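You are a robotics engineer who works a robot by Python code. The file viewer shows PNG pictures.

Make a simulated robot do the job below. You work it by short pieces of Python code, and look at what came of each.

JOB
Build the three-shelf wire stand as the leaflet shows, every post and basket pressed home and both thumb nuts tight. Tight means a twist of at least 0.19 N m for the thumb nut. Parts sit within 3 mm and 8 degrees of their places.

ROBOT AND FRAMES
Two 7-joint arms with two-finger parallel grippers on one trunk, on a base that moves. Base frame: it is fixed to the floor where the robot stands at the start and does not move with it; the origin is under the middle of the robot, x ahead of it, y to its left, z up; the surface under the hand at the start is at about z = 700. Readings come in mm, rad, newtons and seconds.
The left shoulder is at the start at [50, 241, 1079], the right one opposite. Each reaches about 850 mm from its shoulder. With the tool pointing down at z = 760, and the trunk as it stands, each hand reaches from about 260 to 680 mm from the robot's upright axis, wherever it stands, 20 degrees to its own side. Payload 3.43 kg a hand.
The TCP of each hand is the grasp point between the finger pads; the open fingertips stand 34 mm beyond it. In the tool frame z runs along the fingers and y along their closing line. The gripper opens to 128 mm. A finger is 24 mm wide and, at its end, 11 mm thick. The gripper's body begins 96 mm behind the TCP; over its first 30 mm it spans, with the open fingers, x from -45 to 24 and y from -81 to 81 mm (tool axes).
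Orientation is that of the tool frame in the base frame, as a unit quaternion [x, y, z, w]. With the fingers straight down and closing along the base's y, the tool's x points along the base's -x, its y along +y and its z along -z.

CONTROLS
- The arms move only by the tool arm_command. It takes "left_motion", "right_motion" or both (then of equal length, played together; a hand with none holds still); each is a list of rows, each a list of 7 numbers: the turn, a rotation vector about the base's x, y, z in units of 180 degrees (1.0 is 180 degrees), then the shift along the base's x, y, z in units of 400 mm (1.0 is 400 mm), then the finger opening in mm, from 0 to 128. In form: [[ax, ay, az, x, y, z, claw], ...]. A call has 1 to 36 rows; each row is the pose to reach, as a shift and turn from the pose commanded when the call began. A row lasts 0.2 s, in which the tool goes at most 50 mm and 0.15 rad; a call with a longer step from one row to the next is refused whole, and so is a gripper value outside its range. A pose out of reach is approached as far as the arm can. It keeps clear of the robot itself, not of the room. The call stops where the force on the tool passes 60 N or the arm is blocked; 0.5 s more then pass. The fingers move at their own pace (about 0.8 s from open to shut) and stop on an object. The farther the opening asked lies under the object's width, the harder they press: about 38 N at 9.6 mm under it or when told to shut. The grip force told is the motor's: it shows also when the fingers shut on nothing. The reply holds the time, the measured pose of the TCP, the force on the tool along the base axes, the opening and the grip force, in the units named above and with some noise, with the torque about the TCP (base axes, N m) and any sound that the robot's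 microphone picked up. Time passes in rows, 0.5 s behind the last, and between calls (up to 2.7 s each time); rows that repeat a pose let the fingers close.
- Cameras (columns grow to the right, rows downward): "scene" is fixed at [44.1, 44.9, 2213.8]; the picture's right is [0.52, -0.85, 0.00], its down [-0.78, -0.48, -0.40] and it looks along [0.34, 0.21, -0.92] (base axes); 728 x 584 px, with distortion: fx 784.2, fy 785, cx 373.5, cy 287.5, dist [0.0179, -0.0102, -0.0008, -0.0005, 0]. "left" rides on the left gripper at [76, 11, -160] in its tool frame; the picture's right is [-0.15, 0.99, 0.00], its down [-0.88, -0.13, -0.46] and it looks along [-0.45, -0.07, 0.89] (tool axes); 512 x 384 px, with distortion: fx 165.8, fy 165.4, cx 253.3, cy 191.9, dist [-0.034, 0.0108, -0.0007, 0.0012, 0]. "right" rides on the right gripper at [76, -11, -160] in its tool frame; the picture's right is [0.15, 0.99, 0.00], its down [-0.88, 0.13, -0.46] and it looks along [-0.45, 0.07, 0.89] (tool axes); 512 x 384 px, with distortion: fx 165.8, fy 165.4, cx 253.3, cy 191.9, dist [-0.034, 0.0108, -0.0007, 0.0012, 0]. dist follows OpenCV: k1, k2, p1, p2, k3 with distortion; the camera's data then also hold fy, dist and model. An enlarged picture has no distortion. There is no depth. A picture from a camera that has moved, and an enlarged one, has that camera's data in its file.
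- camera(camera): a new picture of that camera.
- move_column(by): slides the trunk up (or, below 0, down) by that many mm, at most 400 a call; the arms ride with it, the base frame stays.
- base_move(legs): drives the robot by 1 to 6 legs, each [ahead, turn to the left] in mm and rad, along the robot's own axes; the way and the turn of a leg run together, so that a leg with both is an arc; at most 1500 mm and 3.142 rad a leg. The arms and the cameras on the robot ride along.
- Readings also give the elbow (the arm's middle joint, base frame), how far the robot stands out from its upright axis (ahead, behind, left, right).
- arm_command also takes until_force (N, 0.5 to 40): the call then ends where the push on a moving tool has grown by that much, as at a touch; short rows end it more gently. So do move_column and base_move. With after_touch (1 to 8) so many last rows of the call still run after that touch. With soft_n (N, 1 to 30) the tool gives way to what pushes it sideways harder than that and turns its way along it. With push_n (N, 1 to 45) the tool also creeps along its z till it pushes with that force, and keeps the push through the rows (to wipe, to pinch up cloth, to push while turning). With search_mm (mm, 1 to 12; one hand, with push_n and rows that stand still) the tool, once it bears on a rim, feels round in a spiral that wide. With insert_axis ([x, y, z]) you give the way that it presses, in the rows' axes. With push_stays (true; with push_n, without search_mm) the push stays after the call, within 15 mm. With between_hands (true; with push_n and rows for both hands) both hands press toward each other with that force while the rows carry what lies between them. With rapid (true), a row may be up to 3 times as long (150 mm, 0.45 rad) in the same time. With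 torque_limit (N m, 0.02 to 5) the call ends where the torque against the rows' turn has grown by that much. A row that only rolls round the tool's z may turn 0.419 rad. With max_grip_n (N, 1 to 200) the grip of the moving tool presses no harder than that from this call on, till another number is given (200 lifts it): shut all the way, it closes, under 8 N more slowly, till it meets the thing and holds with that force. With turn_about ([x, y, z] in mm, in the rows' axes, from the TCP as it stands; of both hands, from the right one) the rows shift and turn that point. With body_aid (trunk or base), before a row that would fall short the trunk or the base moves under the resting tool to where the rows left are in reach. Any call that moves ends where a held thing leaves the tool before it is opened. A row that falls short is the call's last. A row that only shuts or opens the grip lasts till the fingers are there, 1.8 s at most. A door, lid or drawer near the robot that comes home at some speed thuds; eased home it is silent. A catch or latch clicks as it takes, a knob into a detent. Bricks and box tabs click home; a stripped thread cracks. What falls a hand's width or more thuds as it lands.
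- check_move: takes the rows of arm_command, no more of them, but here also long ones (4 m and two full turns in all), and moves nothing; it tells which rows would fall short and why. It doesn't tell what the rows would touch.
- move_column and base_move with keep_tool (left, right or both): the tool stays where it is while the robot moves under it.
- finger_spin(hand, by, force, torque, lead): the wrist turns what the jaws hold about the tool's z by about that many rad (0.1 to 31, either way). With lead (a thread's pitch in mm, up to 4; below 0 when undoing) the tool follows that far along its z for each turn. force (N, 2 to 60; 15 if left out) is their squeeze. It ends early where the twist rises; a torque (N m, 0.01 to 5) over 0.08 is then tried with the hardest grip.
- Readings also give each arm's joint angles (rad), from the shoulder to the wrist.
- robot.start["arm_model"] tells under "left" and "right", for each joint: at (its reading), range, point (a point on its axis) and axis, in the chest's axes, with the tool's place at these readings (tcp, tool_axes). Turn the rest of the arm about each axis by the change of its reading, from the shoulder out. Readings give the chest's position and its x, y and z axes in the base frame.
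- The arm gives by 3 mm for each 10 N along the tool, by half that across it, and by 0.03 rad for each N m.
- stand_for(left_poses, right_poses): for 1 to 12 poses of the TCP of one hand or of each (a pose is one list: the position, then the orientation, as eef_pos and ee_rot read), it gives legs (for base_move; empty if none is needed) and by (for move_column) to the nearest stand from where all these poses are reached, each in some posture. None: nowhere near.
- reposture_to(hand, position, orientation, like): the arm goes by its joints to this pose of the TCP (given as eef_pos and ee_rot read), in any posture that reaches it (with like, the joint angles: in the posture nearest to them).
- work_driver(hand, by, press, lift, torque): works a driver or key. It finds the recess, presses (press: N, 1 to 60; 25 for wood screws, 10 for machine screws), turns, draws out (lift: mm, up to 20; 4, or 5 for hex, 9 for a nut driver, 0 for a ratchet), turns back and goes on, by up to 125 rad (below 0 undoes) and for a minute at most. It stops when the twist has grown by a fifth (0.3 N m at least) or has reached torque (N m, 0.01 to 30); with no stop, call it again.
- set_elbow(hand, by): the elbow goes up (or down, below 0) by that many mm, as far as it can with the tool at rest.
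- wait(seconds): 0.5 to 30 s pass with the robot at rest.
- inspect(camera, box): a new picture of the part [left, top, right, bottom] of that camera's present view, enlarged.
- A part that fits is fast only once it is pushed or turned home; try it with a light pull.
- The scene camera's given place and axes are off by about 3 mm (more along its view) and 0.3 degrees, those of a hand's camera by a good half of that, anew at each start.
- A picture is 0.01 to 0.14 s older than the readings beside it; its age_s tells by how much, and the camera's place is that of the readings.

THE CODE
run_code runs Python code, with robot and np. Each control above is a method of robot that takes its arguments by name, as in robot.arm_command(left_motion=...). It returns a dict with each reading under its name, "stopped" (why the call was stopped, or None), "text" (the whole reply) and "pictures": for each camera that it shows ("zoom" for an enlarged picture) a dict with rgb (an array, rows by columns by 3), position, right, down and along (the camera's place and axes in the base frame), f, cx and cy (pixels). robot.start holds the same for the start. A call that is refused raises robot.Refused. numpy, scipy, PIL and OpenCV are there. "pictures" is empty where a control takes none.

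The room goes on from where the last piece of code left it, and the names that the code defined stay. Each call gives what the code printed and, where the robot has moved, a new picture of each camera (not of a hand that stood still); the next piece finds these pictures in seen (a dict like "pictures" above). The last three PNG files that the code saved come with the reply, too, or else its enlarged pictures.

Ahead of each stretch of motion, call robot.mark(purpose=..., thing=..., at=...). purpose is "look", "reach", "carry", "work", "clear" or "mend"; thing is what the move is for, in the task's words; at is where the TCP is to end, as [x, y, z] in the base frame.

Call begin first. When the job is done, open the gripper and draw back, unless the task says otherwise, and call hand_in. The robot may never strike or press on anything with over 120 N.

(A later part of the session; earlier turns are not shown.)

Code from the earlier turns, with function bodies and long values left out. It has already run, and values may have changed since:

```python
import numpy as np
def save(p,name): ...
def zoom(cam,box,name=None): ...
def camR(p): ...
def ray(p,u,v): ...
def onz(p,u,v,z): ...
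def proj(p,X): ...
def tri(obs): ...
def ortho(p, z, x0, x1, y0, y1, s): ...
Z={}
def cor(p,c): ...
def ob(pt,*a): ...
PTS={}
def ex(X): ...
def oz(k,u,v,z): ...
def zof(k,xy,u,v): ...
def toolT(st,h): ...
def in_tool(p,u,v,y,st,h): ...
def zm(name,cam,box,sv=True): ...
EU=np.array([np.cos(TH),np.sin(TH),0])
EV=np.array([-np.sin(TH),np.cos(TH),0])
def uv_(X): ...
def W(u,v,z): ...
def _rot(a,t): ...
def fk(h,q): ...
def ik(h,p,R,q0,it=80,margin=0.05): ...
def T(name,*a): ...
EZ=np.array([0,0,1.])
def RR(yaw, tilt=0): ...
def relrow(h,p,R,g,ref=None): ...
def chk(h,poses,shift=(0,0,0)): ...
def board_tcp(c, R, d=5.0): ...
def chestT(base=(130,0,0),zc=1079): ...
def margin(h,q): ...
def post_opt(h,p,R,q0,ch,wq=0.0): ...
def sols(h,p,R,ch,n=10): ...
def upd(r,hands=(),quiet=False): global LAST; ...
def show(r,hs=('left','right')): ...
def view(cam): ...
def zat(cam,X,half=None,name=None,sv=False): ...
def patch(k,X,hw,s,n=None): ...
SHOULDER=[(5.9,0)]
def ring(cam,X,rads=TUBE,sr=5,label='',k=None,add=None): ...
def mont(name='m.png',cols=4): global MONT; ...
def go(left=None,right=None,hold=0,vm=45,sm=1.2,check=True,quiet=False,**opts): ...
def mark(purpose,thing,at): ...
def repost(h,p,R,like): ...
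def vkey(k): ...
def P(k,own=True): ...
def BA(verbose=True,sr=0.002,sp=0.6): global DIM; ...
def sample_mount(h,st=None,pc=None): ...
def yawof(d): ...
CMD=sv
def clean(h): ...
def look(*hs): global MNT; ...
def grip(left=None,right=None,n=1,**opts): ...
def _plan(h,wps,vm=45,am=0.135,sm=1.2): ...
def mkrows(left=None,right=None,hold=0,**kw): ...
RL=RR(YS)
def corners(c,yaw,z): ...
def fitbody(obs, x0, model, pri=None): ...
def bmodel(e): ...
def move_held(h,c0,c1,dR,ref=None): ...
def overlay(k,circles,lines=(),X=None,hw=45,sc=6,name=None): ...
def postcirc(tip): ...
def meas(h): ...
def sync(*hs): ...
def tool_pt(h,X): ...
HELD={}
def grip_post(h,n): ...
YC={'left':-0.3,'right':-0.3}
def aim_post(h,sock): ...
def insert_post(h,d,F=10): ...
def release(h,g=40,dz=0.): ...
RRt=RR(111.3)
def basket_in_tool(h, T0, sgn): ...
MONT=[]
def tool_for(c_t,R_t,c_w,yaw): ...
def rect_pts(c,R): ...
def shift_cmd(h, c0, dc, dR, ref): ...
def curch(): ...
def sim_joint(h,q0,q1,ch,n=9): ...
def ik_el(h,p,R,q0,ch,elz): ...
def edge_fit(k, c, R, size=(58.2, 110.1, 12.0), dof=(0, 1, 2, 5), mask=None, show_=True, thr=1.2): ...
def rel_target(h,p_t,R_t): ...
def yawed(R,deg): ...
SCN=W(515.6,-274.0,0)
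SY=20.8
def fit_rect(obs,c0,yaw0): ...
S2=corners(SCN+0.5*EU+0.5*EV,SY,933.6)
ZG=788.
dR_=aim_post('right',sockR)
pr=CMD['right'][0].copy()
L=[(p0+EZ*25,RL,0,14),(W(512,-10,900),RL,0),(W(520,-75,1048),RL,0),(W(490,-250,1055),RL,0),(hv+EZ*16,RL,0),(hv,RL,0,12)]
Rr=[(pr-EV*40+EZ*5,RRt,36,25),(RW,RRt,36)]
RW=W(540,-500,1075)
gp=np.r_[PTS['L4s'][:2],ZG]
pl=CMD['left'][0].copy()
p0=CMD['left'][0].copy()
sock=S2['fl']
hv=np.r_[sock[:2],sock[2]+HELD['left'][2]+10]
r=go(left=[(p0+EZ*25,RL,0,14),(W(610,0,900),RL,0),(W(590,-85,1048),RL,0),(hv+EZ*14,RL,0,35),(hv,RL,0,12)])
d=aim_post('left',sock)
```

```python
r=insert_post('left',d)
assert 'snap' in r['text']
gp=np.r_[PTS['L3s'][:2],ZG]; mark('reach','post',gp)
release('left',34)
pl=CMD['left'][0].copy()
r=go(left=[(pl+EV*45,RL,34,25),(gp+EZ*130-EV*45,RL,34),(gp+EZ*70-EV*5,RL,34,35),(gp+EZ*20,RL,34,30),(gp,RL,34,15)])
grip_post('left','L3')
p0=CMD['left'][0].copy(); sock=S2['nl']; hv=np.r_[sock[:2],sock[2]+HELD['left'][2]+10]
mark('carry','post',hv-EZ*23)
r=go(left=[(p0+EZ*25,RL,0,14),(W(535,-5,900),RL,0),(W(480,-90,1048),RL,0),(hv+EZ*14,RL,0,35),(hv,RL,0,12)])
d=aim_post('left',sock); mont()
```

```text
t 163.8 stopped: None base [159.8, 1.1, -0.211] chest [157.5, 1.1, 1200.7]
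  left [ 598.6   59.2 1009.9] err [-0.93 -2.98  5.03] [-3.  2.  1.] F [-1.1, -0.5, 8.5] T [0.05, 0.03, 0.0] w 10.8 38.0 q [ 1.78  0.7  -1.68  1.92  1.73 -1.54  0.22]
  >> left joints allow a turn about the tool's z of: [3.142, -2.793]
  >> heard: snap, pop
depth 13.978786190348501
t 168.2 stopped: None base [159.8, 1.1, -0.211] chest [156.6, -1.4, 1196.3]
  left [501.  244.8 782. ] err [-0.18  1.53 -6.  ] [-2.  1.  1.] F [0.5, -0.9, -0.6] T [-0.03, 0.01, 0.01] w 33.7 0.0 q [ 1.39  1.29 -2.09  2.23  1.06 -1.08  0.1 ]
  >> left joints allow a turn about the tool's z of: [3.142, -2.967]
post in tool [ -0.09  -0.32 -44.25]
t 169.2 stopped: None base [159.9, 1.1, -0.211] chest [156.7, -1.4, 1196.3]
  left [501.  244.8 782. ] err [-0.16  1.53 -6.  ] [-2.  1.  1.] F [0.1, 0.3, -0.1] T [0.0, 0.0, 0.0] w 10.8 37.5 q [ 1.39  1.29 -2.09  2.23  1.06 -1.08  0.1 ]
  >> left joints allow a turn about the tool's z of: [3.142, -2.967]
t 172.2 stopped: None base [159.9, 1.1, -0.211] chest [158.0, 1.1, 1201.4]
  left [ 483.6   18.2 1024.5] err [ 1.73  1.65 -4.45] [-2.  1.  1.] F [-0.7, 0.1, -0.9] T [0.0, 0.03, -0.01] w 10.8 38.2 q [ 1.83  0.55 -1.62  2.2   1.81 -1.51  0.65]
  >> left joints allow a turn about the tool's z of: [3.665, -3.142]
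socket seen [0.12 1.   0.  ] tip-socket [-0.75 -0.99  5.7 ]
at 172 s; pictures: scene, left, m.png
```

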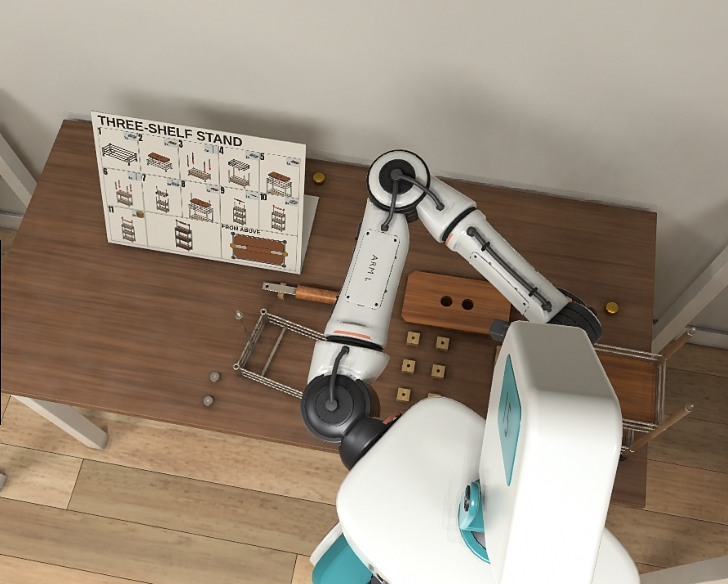

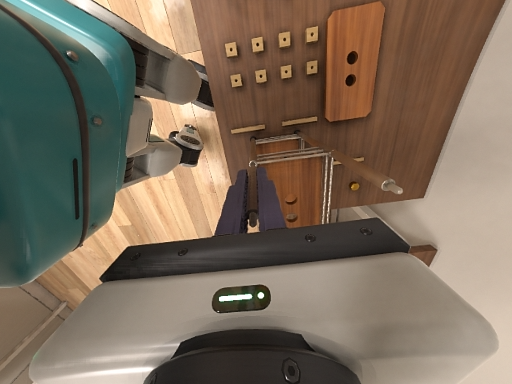

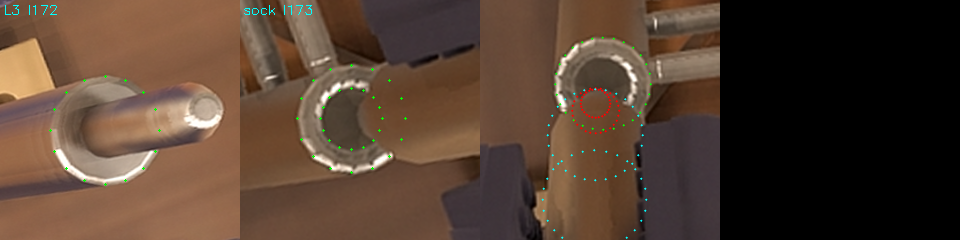

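```python
look('scene','right')
zm('a','left',[285,105,420,206]); zm('b','scene',[600,300,720,470]); zm('c','left',[240,115,345,194])
for n in ('fl',):
    X=S2[n]+EZ*116; o=ring('left',X,SHOULDER,label='P2'+n,sr=6); print(n,uv_(o[0]-X))
    X=S2[n]; o=ring('left',X,[(6.2,0)],label='S2'+n,sr=4); print(n,uv_(o[0]-X))
for n in ('fr','nr'):
    X=S2[n]+EZ*116; o=ring('scene',X,SHOULDER,label='P2'+n,sr=4); print(n,uv_(o[0]-X))
    X=S2[n]; o=ring('scene',X,[(6.2,0)],label='S2'+n,sr=4); print(n,uv_(o[0]-X))
MONT_=list(MONT); MONT=[]
```

```text
fl [-0.31  0.93]
fl [0.71 0.8 ]
fr [0.05 0.12]
fr [-0.1   0.44]
nr [ 0.23 -0.09]
nr [ 0.38 -0.41]
at 172 s; pictures: a.png, b.png, c.png
```

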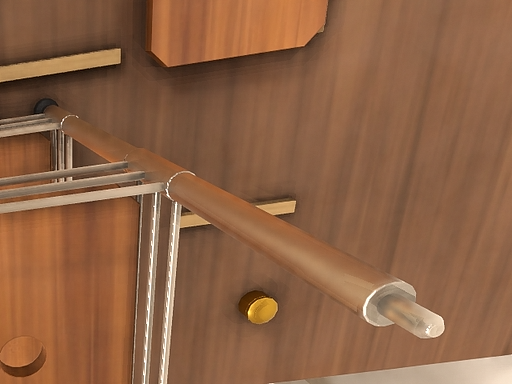

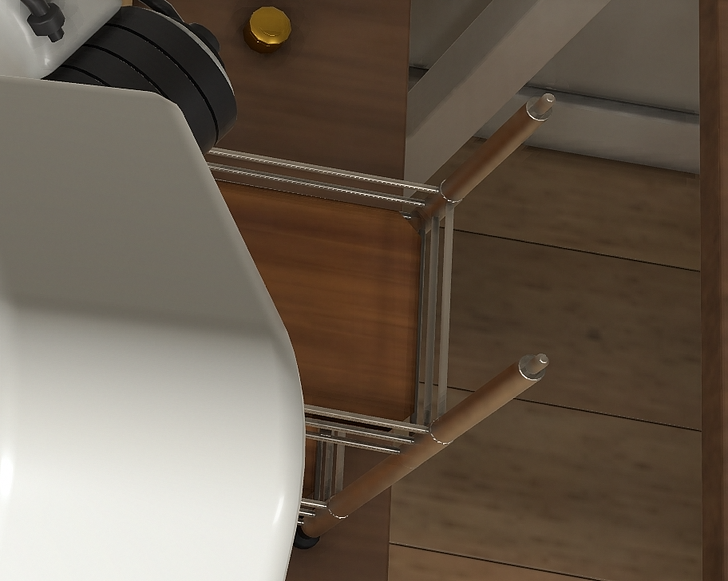

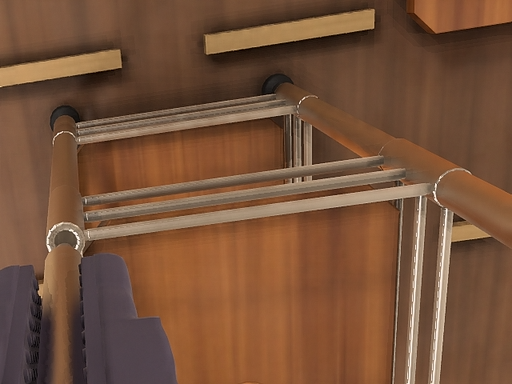

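```python
d=d+RL@np.array([0.4,0,0])
r=insert_post('left',d,F=7)
print(r['text'][-400:])
```

```text
t 174.4 stopped: stopped in row 8 (left hand): the force on the tool changed by as much as was asked; the commanded pose now lies on the row's line, as far along as the tool got base [159.9, 1.1, -0.211] chest [157.9, 1.1, 1201.3]
  left [ 481.3   18.1 1004.1] err [0. 0. 0.] [0. 0. 0.] F [0.1, -0.3, 1.2] T [0.0, -0.03, 0.01] w 10.8 37.8 q [ 1.79  0.55 -1.65  2.21  1.75 -1.49  0.66]
  >> left joints allow a turn about the tool's z of: [3.665, -3.142]
  >> heard: snap
  >> stopped in row 8 (left hand): the force on the tool changed by as much as was asked; the commanded pose now lies on the row's line, as far along as the tool got
depth 19.477108608249523
 up): [-373.0, 28.0]
robot x, y, heading: [159.9, 1.1, -0.211]
stands out: [614.0, 280.0, 444.0, 472.0]
chest position: [157.9, 1.1, 1201.3]
chest axes: [[0.9781, -0.2079, 0.0001], [0.2079, 0.9781, 0.0001], [-0.0001, 0.0, 1.0]]
heard: snap
stopped in row 8 (left hand): the force on the tool changed by as much as was asked; the commanded pose now lies on the row's line, as far along as the tool got
at 174 s; pictures: scene, left
```

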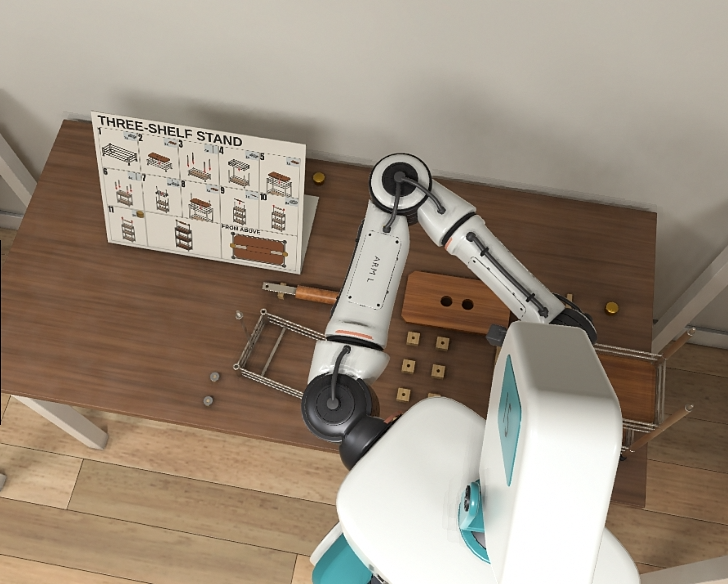

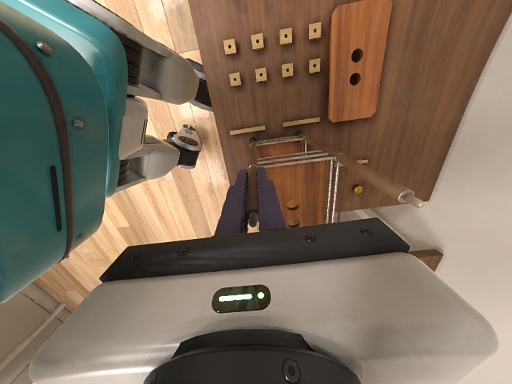

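```python
X=S2['fl']+EZ*116; gp=np.r_[X[:2],1008.]
mark('mend','far left post',gp)
release('left',36)
pl=CMD['left'][0].copy()
r=go(left=[(pl+EV*40,RL,36,22),(gp+EV*40,RL,36,35),(gp,RL,36,15)])
look('left'); o=ring('left',X,SHOULDER,label='fl',sr=5); t=tool_pt('left',o[0]); print(t); mont()
dd=RL@np.array([t[0],t[1]-YC['left'],0])
r=robot.arm_command(left_motion=[[0,0,0,*[float(x) for x in dd/400],36.],[0,0,0,*[float(x) for x in dd/400],7.],[0,0,0,*[float(x) for x in dd/400],7.],[0,0,0,*[float(x) for x in dd/400],7.]]); CMD['left'][0]=CMD['left'][0]+dd; CMD['left'][2]=7; upd(r)
look('left'); k0=zat('left',S2['fl'],name='a',sv=True); pa=clean('left')[0]
r=go(left=[(CMD['left'][0]+EZ*4,CMD['left'][1],7,1.0)],until_force=2.5)
look('left'); print(clean('left')[0]-pa); zat('left',S2['fl'],name='b',sv=True)
```

```text
t 177.5 stopped: None base [159.9, 1.1, -0.211] chest [156.4, 0.4, 1204.3]
  left [ 598.5   61.8 1005.7] err [ 0.48  1.13 -2.3 ] [3. 1. 3.] F [0.3, 0.4, 0.8] T [0.05, -0.01, 0.01] w 36.0 0.0 q [ 1.75  0.7  -1.67  1.92  1.71 -1.55  0.23]
  >> left joints allow a turn about the tool's z of: [3.142, -2.793]
[  0.18   0.34 -42.11]
t 179.0 stopped: None base [159.8, 1.1, -0.211] chest [156.1, 0.4, 1204.3]
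  left [ 599.1   61.8 1008.1] err [0.55 0.73 0.1 ] [2. 3. 1.] F [-2.3, -0.7, -0.6] T [-0.01, 0.02, 0.01] w 11.2 17.6 q [ 1.76  0.7  -1.66  1.92  1.71 -1.55  0.22]
  right [ 640.8 -341.4 1075.4] err [-1.89 -1.51  0.58] [ 1. -2. -4.] F [0.2, 0.6, 1.1] T [-0.01, 0.02, 0.03] w 36.1 0.0 q [ 1.86  0.63 -1.69  1.32  1.79 -1.68 -1.33]
  >> left joints allow a turn about the tool's z of: [3.142, -2.793]
t 180.3 stopped: stopped in row 4 (left hand): the force on the tool changed by as much as was asked; the commanded pose now lies on the row's line, as far along as the tool got base [159.9, 1.1, -0.211] chest [156.1, 0.7, 1204.4]
  left [ 599.6   61.6 1008.1] err [0. 0. 0.] [0. 0. 0.] F [-1.2, 2.0, 1.1] T [0.07, -0.02, -0.04] w 11.2 17.3 q [ 1.75  0.7  -1.66  1.92  1.71 -1.55  0.22]
  >> left joints allow a turn about the tool's z of: [3.142, -2.793]
  >> stopped in row 4 (left hand): the force on the tool changed by as much as was asked; the commanded pose now lies on the row's line, as far along as the tool got
[ 0.56 -0.14 -0.02]
at 180 s; pictures: scene, left, m.png, a.png, b.png
```

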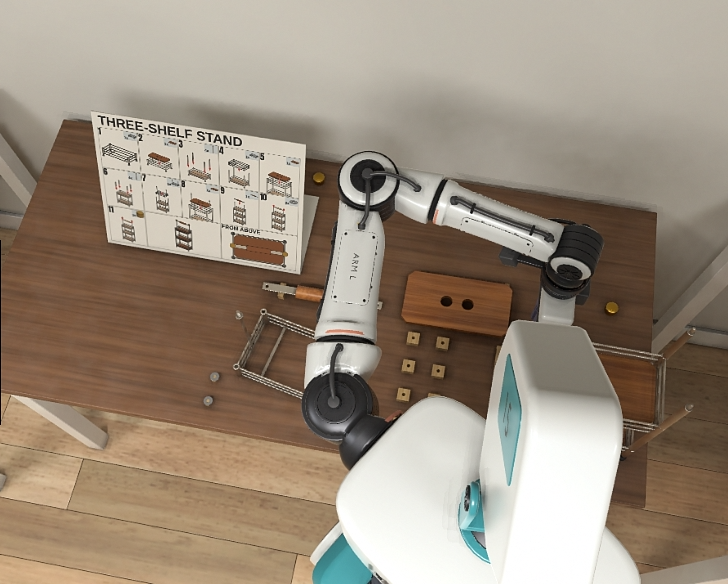

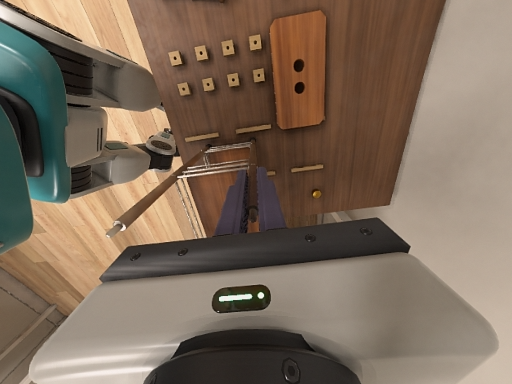

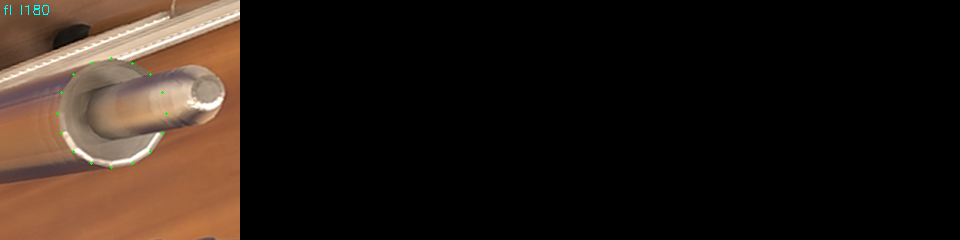

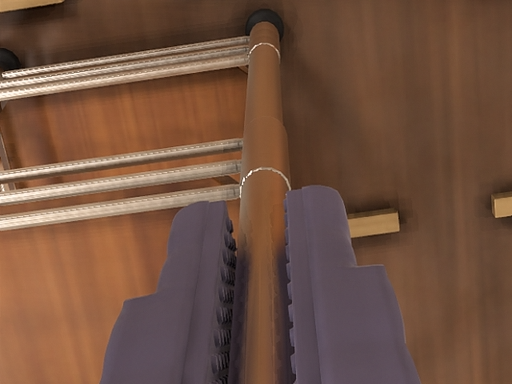

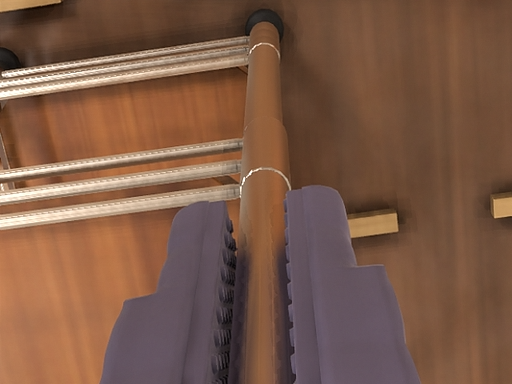

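```python
def rows1(h,seq,**kw):
    g=float(CMD[h][2]); r=robot.arm_command(**{h+'_motion':[[0,0,0,*[float(x)/400 for x in s],g] for s in seq]},**kw)
    CMD[h][0]=CMD[h][0]+np.array(seq[-1],float); upd(r,quiet=True); show(r,[h]); return r
k='b'; ia=Z[k]['rgb'].astype(np.float32).mean(2)
r=rows1('left',[(0,0,1.2),(0,0,2.3),(0,0,2.3),(0,0,2.3),(0,0,2.3),(0,0,2.3)])
look('left'); print(clean('left')[0]-pa); zat('left',S2['fl'],name='a',sv=True)
r=rows1('left',[(0,0,-3),(0,0,-6),(0,0,-8),(0,0,-8),(0,0,-8)])
look('left'); print(clean('left')[0]-pa); zat('left',S2['fl'],name='c',sv=True)
```

```text
t 181.6 stopped: None base [159.9, 1.1, -0.211] chest [156.5, 0.7, 1204.3]
  left [ 599.    61.6 1007.4] err [-0.6  0.  -3. ] [ 1.  2. -3.] F [-2.1, 1.2, -4.7] T [0.13, 0.04, -0.01] w 11.2 17.5 q [ 1.76  0.7  -1.66  1.92  1.72 -1.56  0.22]
  >> left joints allow a turn about the tool's z of: [3.142, -2.793]
[ 0.26 -0.43  0.35]
t 182.7 stopped: None base [159.8, 1.1, -0.211] chest [155.8, 0.2, 1204.2]
  left [ 600.    61.2 1008.3] err [ 0.4 -0.4  5.9] [-3. -1.  0.] F [-1.8, 4.6, 11.7] T [0.17, 0.18, -0.02] w 11.2 17.4 q [ 1.75  0.7  -1.66  1.91  1.71 -1.55  0.22]
  >> left joints allow a turn about the tool's z of: [3.142, -2.793]
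[0.06 1.13 0.04]
at 183 s; pictures: scene, a.png, c.png
```

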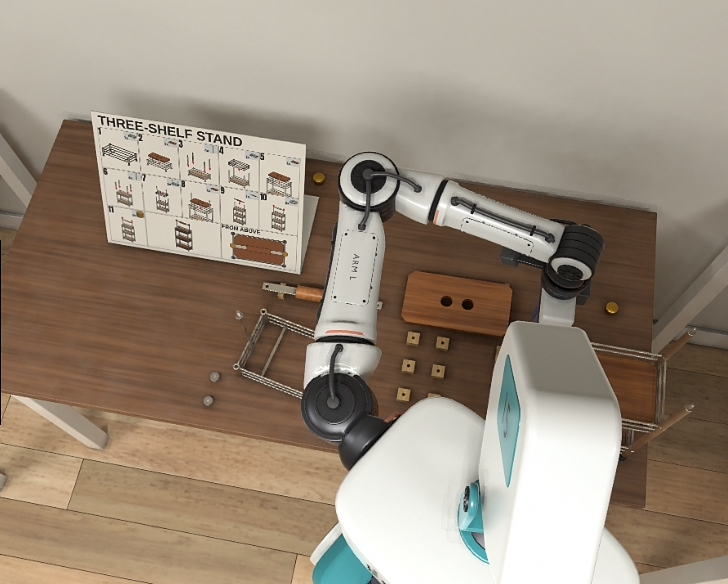

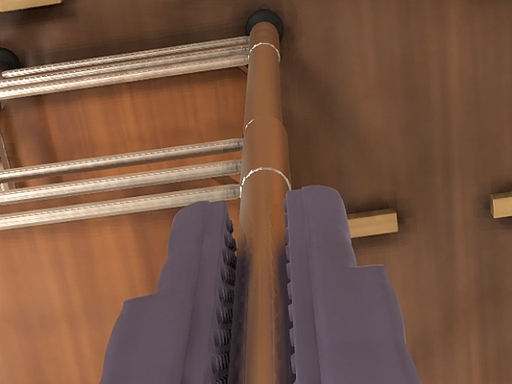

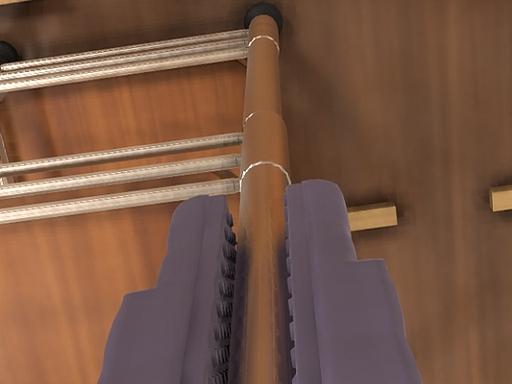

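```python
r=robot.arm_command(left_motion=[[0,0,0,0,0,5.7/400,7.],[0,0,0,0,0,5.7/400,30.],[0,0,0,0,0,5.7/400,30.]]); CMD['left'][2]=30; upd(r)
look('left','scene'); sync('left')
def zbig(cam,X,half,name):
    k=zat(cam,X,half=half,name=name,sv=True); return k
Xj=np.r_[S2['fl'][:2],884.]
zbig('left',Xj,20,'a'); zbig('left',np.r_[S2['nl'][:2],884.],25,'b'); zm('c','scene',[612,340,680,465]);
```

```text
t 183.8 stopped: None base [159.9, 1.1, -0.211] chest [157.3, 0.9, 1203.6]
  left [ 600.2   61.  1008.6] err [ 0.6 -0.6  6.2] [-2. -3. -0.] F [0.5, 0.1, 0.4] T [0.02, 0.01, -0.04] w 30.1 0.1 q [ 1.75  0.7  -1.66  1.92  1.71 -1.55  0.22]
  right [ 642.5 -341.6 1075.8] err [-0.19 -1.71  0.98] [ 1. -2. -4.] F [-0.1, -0.2, -0.3] T [0.0, 0.03, 0.0] w 36.1 0.0 q [ 1.86  0.63 -1.69  1.32  1.79 -1.68 -1.33]
  >> left joints allow a turn about the tool's z of: [3.142, -2.793]
at 184 s; pictures: scene, left, a.png, b.png, c.png
```

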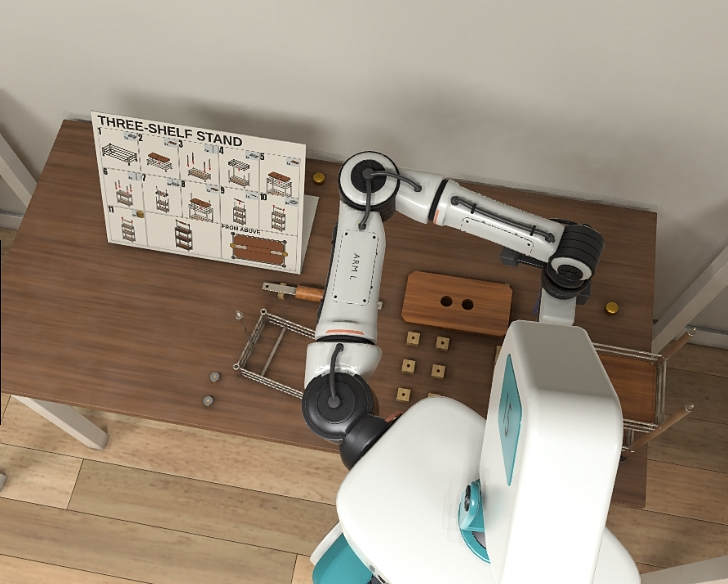

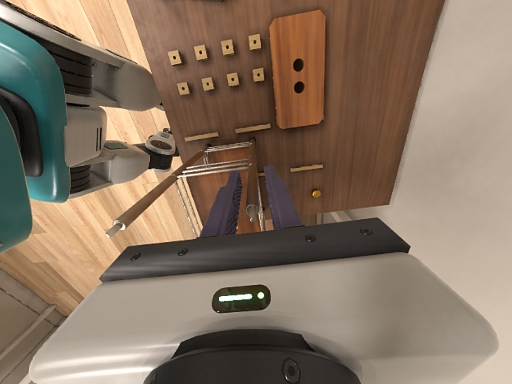

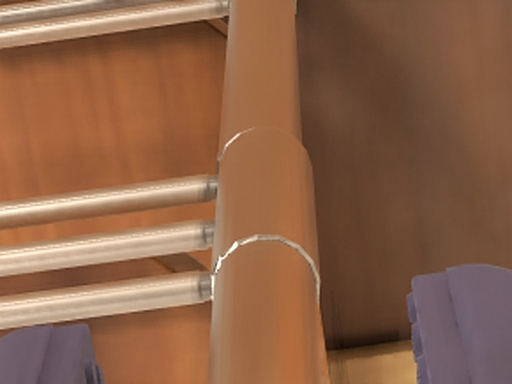

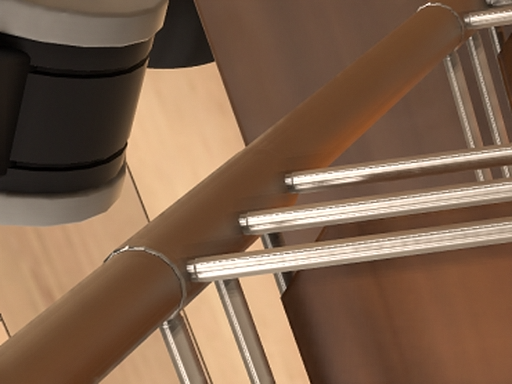

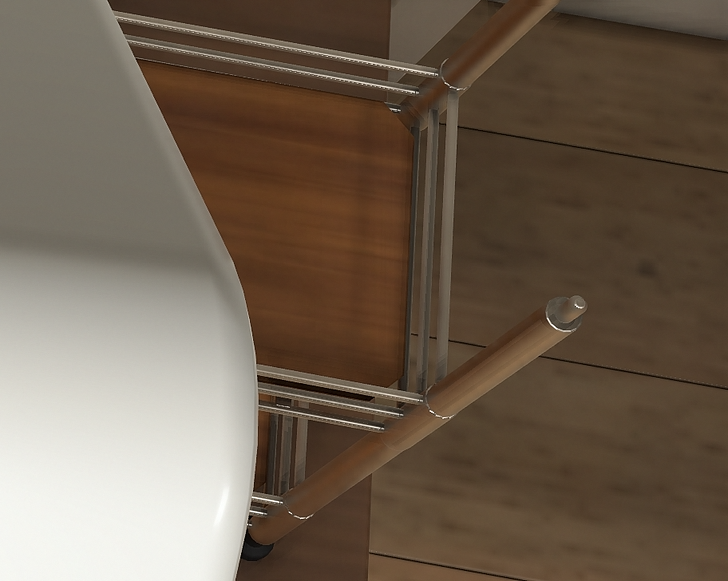

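```python
gw=np.r_[((S2['nl']+S2['nr'])/2-EV*20)[:2],938.]
mark('mend','middle basket',gw)
pl=CMD['left'][0].copy(); RLs=RR(SY-90)
r=go(left=[(pl-EV*35,RL,30,20),(gw+EZ*62+EU*15,RLs,30,35),(gw+EZ*45,RLs,30,20)])
look('left')
oo={n:ring('left',S2[n],[(6.2,0)],label=n,sr=4) for n in ('nl','fl')}; print({n:uv_(oo[n][0]-S2[n]) for n in oo}); mont()
zm('a','left',[200,120,310,203]); print(uv_(clean('left')[0]-gw))
```

```text
t 186.1 stopped: None base [159.9, 1.1, -0.211] chest [158.2, 0.4, 1202.6]
  left [ 527.7 -108.3  983. ] err [-1.69 -0.26  0.  ] [ 3. -2.  1.] F [-0.1, 0.2, 0.2] T [0.01, 0.0, 0.01] w 30.1 0.0 q [ 1.71  0.15 -1.66  1.7   1.7  -1.49  0.54]
  >> left joints allow a turn about the tool's z of: [3.491, -2.443]
{'nl': array([2.38, 0.95]), 'fl': array([2.08, 0.53])}
[-1.18 -0.68]
at 186 s; pictures: scene, left, m.png, a.png
```

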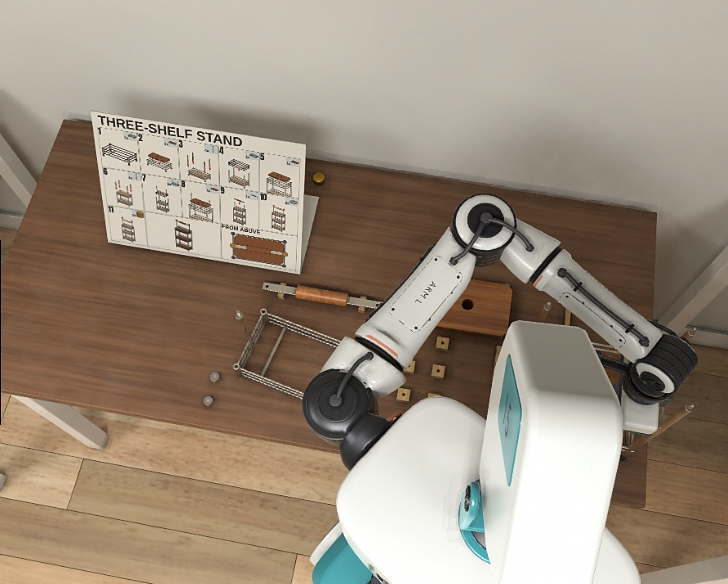

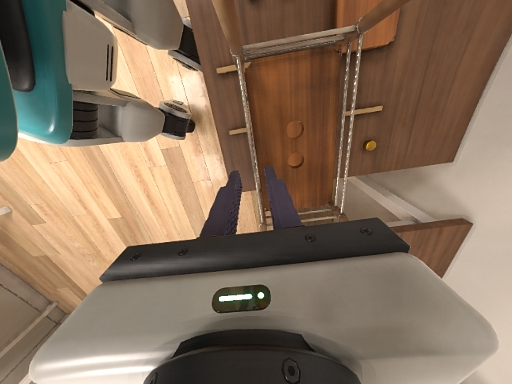

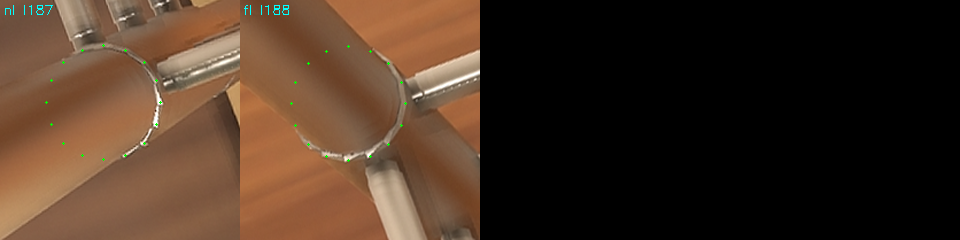

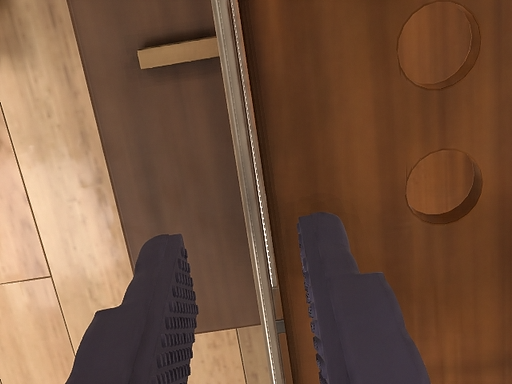

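```python
p1=CMD['left'][0]+EU*3.6-EZ*45
r=go(left=[(p1+EZ*36,RLs,30,8),(p1+EZ*8,RLs,30,14),(p1,RLs,30,5)])
look('left')
zbig('left',np.r_[S2['fl'][:2],884.],25,'b'); zbig('left',np.r_[S2['nl'][:2],884.],25,'c'); zm('a','left',[190,40,350,220]);
```

```text
t 187.7 stopped: None base [159.9, 1.1, -0.211] chest [158.2, 0.4, 1202.6]
  left [ 532.8 -106.8  935.5] err [ 0.06 -0.07 -2.5 ] [3. 1. 1.] F [0.2, -0.1, 0.5] T [0.01, 0.02, 0.01] w 30.1 0.2 q [ 1.62  0.15 -1.72  1.69  1.61 -1.42  0.54]
  >> left joints allow a turn about the tool's z of: [3.491, -2.443]
at 188 s; pictures: scene, left, b.png, c.png, a.png
```

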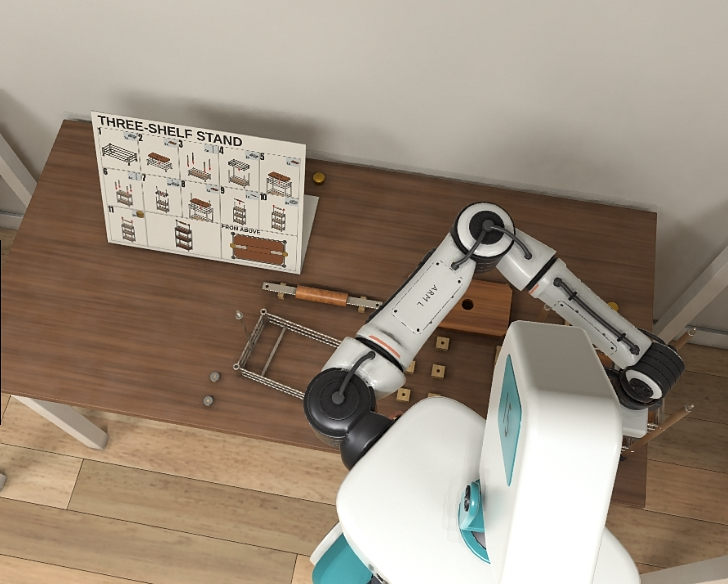

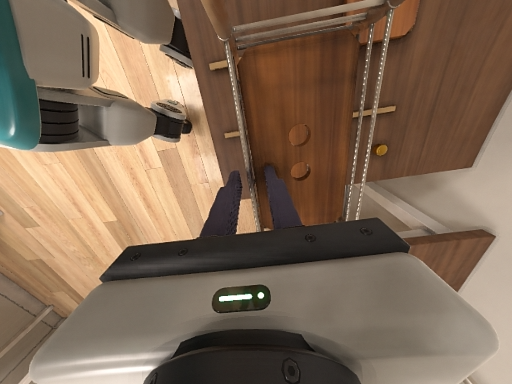

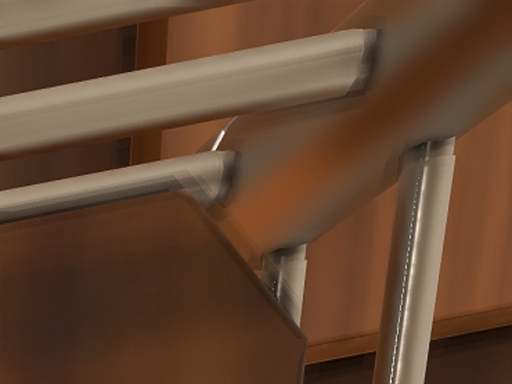

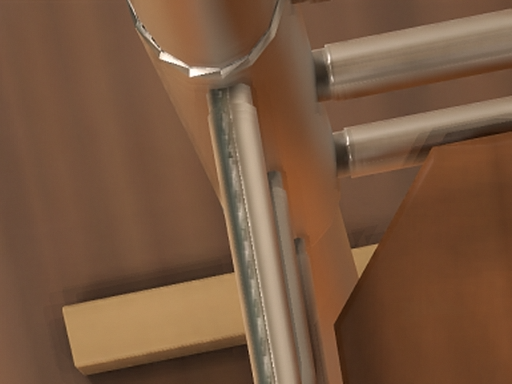

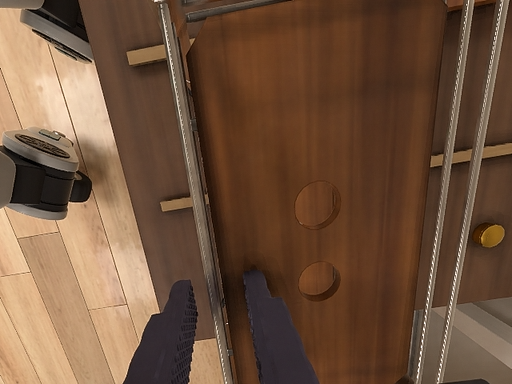

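```python
p,R=clean('left')
for uv in ((166,10),(196,200),(225,380)):
    print(tool_pt('left',onz(P('a',False),*uv,929.5)))
o=ring('left',S2['nl'],[(6.2,0)],sr=5); print(tool_pt('left',o[0])); MONT=[]
zm('a','left',[215,160,305,228]);
```

```text
[126.27  -0.74   5.9 ]
[59.56 -1.75  5.68]
[-40.81  -2.93   5.33]
[133.84  -1.51   1.83]
at 188 s; pictures: a.png
```

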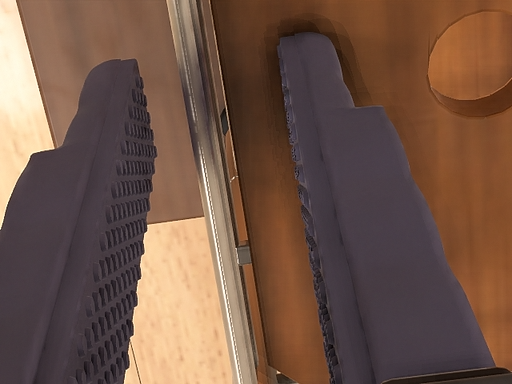

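```python
ys=[tool_pt('left',onz(P('a',False),*uv,929.5)) for uv in ((181,0),(234,384))]; print(ys)
dy=np.clip(np.mean([y[1] for y in ys]),-2.5,0)-YC['left']; dd=R@np.array([0,dy,0])+EZ*1.0
r=robot.arm_command(left_motion=[[0,0,0,*[float(x) for x in dd/400],30.],[0,0,0,*[float(x) for x in dd/400],0.]]+[[0,0,0,*[float(x) for x in dd/400],0.]]*2); CMD['left'][0]=CMD['left'][0]+dd; CMD['left'][2]=0; upd(r)
look('left','scene'); pa=clean('left')[0]
r=rows1('left',[(0,0,1.5),(0,0,3),(0,0,4.5),(0,0,6),(0,0,6),(0,0,6)])
look('left','scene'); print(clean('left')[0]-pa)
zbig('left',np.r_[S2['fl'][:2],884.],25,'b'); zbig('left',np.r_[S2['nl'][:2],884.],25,'c'); zm('a','scene',[612,340,680,465]);
```

```text
[array([32.51, -1.25,  5.59]), array([-55.66,  -4.05,   5.28])]
t 188.9 stopped: None base [159.8, 1.1, -0.211] chest [158.0, 0.4, 1202.6]
  left [ 531.7 -108.5  938.2] err [ 1.02 -0.99 -0.8 ] [ 3.  1. -0.] F [-1.3, 0.7, 0.7] T [-0.05, 0.02, -0.05] w 3.6 38.1 q [ 1.63  0.15 -1.72  1.7   1.61 -1.43  0.54]
  right [ 642.4 -341.5 1075.7] err [-0.29 -1.61  0.88] [ 1. -2. -4.] F [0.0, -0.1, 0.1] T [0.01, 0.03, -0.01] w 36.1 0.0 q [ 1.86  0.62 -1.69  1.31  1.79 -1.68 -1.33]
  >> left joints allow a turn about the tool's z of: [3.491, -2.443]
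  >> heard: snap
t 190.2 stopped: None base [159.9, 1.1, -0.211] chest [159.0, -0.0, 1203.1]
  left [ 531.1 -108.3  939.5] err [ 0.42 -0.79 -5.5 ] [ 1.  9. -3.] F [0.6, 1.2, -11.9] T [-0.12, 0.25, -0.17] w 3.6 38.3 q [ 1.63  0.15 -1.71  1.7   1.62 -1.43  0.53]
  >> left joints allow a turn about the tool's z of: [3.491, -2.443]
[0.67 1.45 2.39]
at 190 s; pictures: scene, left, b.png, c.png, a.png
```

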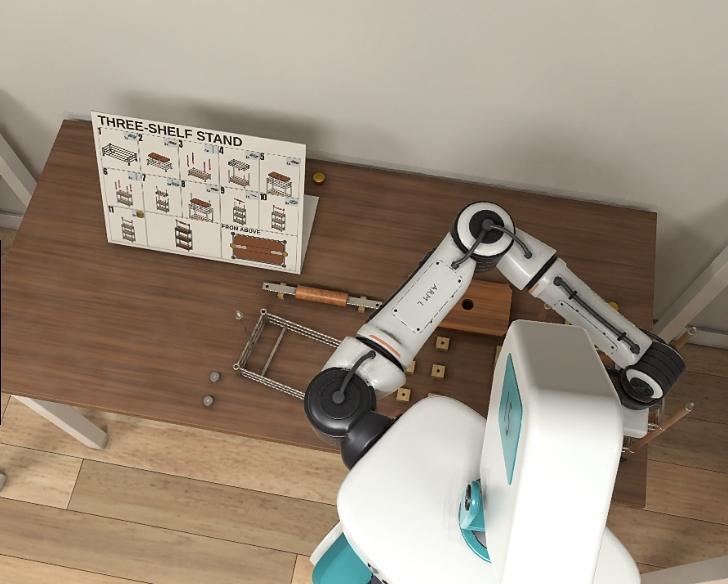

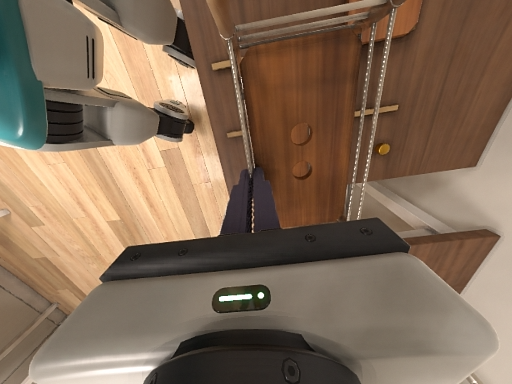

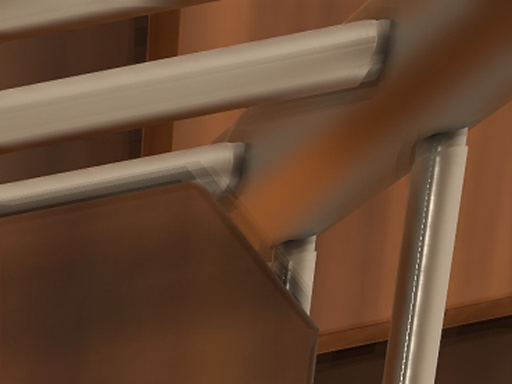

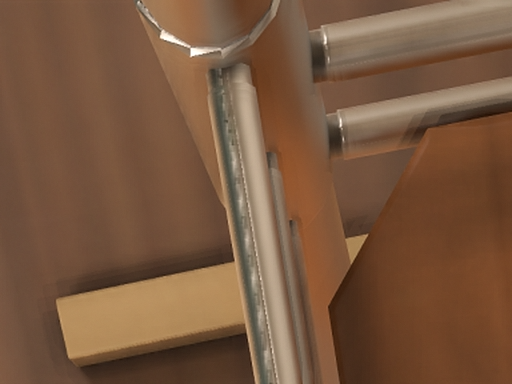

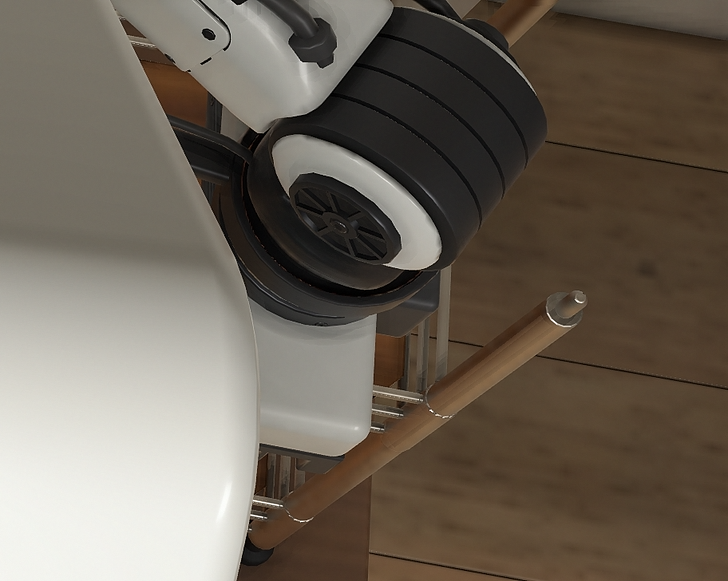

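```python
r=robot.arm_command(left_motion=[[0,0,0,0,0,z/400,0.] for z in (-2,-4,-6,-8.5,-8.5,-6.3)]+[[0,0,0,0,0,-6.3/400,30.]]); CMD['left'][2]=30; upd(r)
look('left','scene'); sync('left')
for n in ['Cnl','Cnr','Cfr','Cfl']:
    o=ring('scene',PTS[n],label=n); print(n,o[0]-PTS[n],PTS[n])
for n in ('fr','nr'):
    X=S2[n]+EZ*116; o=ring('scene',X,SHOULDER,label='P2'+n,sr=4); print(n,uv_(o[0]-X))
mont(cols=6)
pCn=(PTS['Cnl']+PTS['Cnr'])/2; pCf=(PTS['Cfl']+PTS['Cfr'])/2; yC=yawof(PTS['Cnr']+PTS['Cfr']-PTS['Cnl']-PTS['Cfl']); print(pCn,pCf,yC)
for nm,pc,du in (('near',pCn,-62),('far',pCf,62)):
  for add in (0,180):
    g=np.r_[pc[:2],737]; e=SCN+EU*du+EZ*1090; Ra=RR(yC+add); Re=RR(SY-90+add)
    print(nm,add,chk('left',[(W(480,-100,1120),RR(-69+add/2)),(g+EZ*220+np.array([60,0,0]),Ra),(g+EZ*60,Ra),(g,Ra),(g+EZ*60,Ra),(np.array([560,330,1000]),Ra),(e+EZ*45+EV*150,Re),(e+EZ*40,Re),(e,Re)]))
```

```text
t 192.5 stopped: None base [159.9, 1.1, -0.211] chest [157.2, 0.8, 1203.3]
  left [ 530.1 -108.4  936.7] err [-0.58 -0.89 -8.3 ] [ 3. -2. -5.] F [-0.1, 1.4, -0.7] T [0.01, -0.03, 0.03] w 29.4 0.1 q [ 1.62  0.15 -1.72  1.7   1.6  -1.43  0.54]
  right [ 642.2 -339.6 1075.1] err [-0.49  0.29  0.28] [ 1. -2. -4.] F [0.0, 0.2, 0.5] T [0.0, 0.0, 0.03] w 36.1 0.0 q [ 1.86  0.63 -1.69  1.32  1.79 -1.68 -1.33]
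  >> left joints allow a turn about the tool's z of: [3.491, -2.443]
Cnl [0.   0.25 0.  ] [312.96 524.11 747.44]
Cnr [4.25 5.   0.  ] [350.81 300.6  747.38]
Cfr [3.  3.5 0. ] [473.28 321.36 747.42]
Cfl [0.12 0.25 0.  ] [435.45 544.85 747.57]
fr [-3.24 -0.75]
nr [-2.97 -0.05]
[331.88 412.36 747.41] [454.37 433.1  747.49] -80.38908587545352
near 0 left hand would fall short: row 2, 3, 4, 5, 6 (row 2: joint 4 at its end (1 is at the shoulder); short by 262.0 mm and 0.14 rad; another posture of the arm reaches the last pose; with body_aid the robot looks for a place from which the rows are in reach)
near 180 left hand would fall short: row 2, 3, 4, 5, 6 (row 2: joint 4 at its end (1 is at the shoulder); short by 258.0 mm and 0.925 rad; another posture of the arm reaches the last pose; with body_aid the robot looks for a place from which the rows are in reach)
far 0 every row is in reach
far 180 every row is in reach
at 192 s; pictures: scene, left, m.png
```

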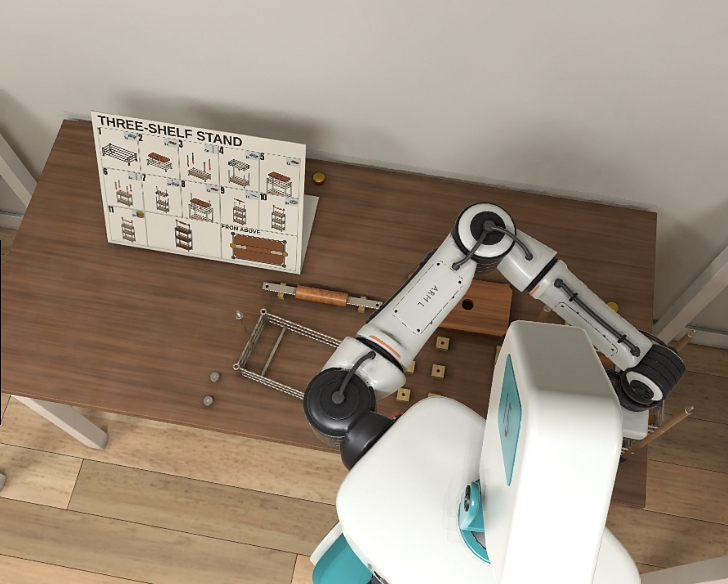

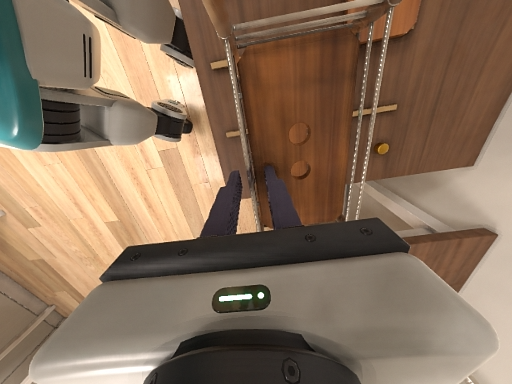

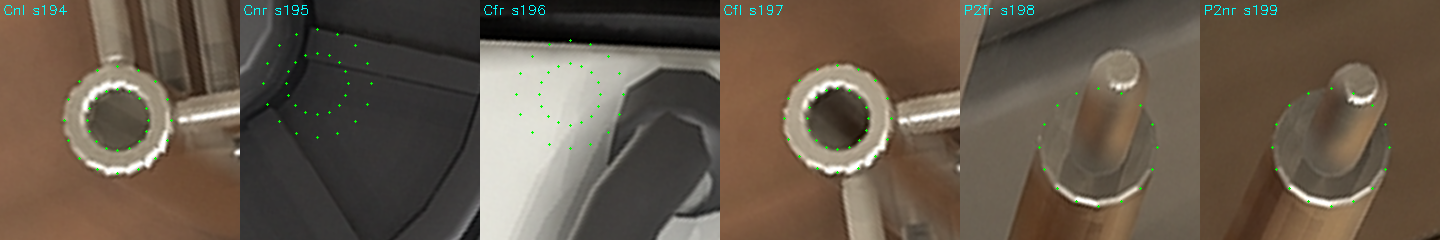

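```python
gC=np.r_[pCf[:2],737.]; RC=RR(yC)
mark('reach','top basket',gC)
r=upd(robot.move_column(by=24),('left','right'),quiet=True); look('left'); sync('left')
pl=CMD['left'][0].copy()
r=go(left=[(pl+EZ*35,RLs,30,25),(W(514,-240,1012),RL,30),(W(516,-90,1012),RL,30),(W(590,150,990),RR(-76),40),(gC+EZ*200,RC,40),(gC+EZ*56,RC,40,30)])
print(r['left_elbow']); look('left','scene')
oo={n:ring('left',PTS[n],label=n) for n in ('Cnl','Cfl','Cfr')}; print({n:oo[n][0]-PTS[n] for n in oo}); mont()
```

```text
t 197.9 stopped: None base [159.8, 1.1, -0.211] chest [157.4, 0.3, 1226.3]
  left [453.4 432.5 792.7] err [-0.97 -0.6  -0.3 ] [-2.  4.  8.] F [0.0, 0.9, 0.2] T [0.0, 0.02, -0.01] w 39.8 0.2 q [ 1.49  1.86 -2.25  2.06  1.18 -0.91 -0.86]
  >> left joints allow a turn about the tool's z of: [2.094, -4.014]
[243.3, 533.4, 1220.2]
{'Cnl': array([2.5 , 0.88, 0.  ]), 'Cfl': array([2.75, 0.88, 0.  ]), 'Cfr': array([-3.12, -4.  ,  0.  ])}
at 198 s; pictures: scene, right, left, m.png
```

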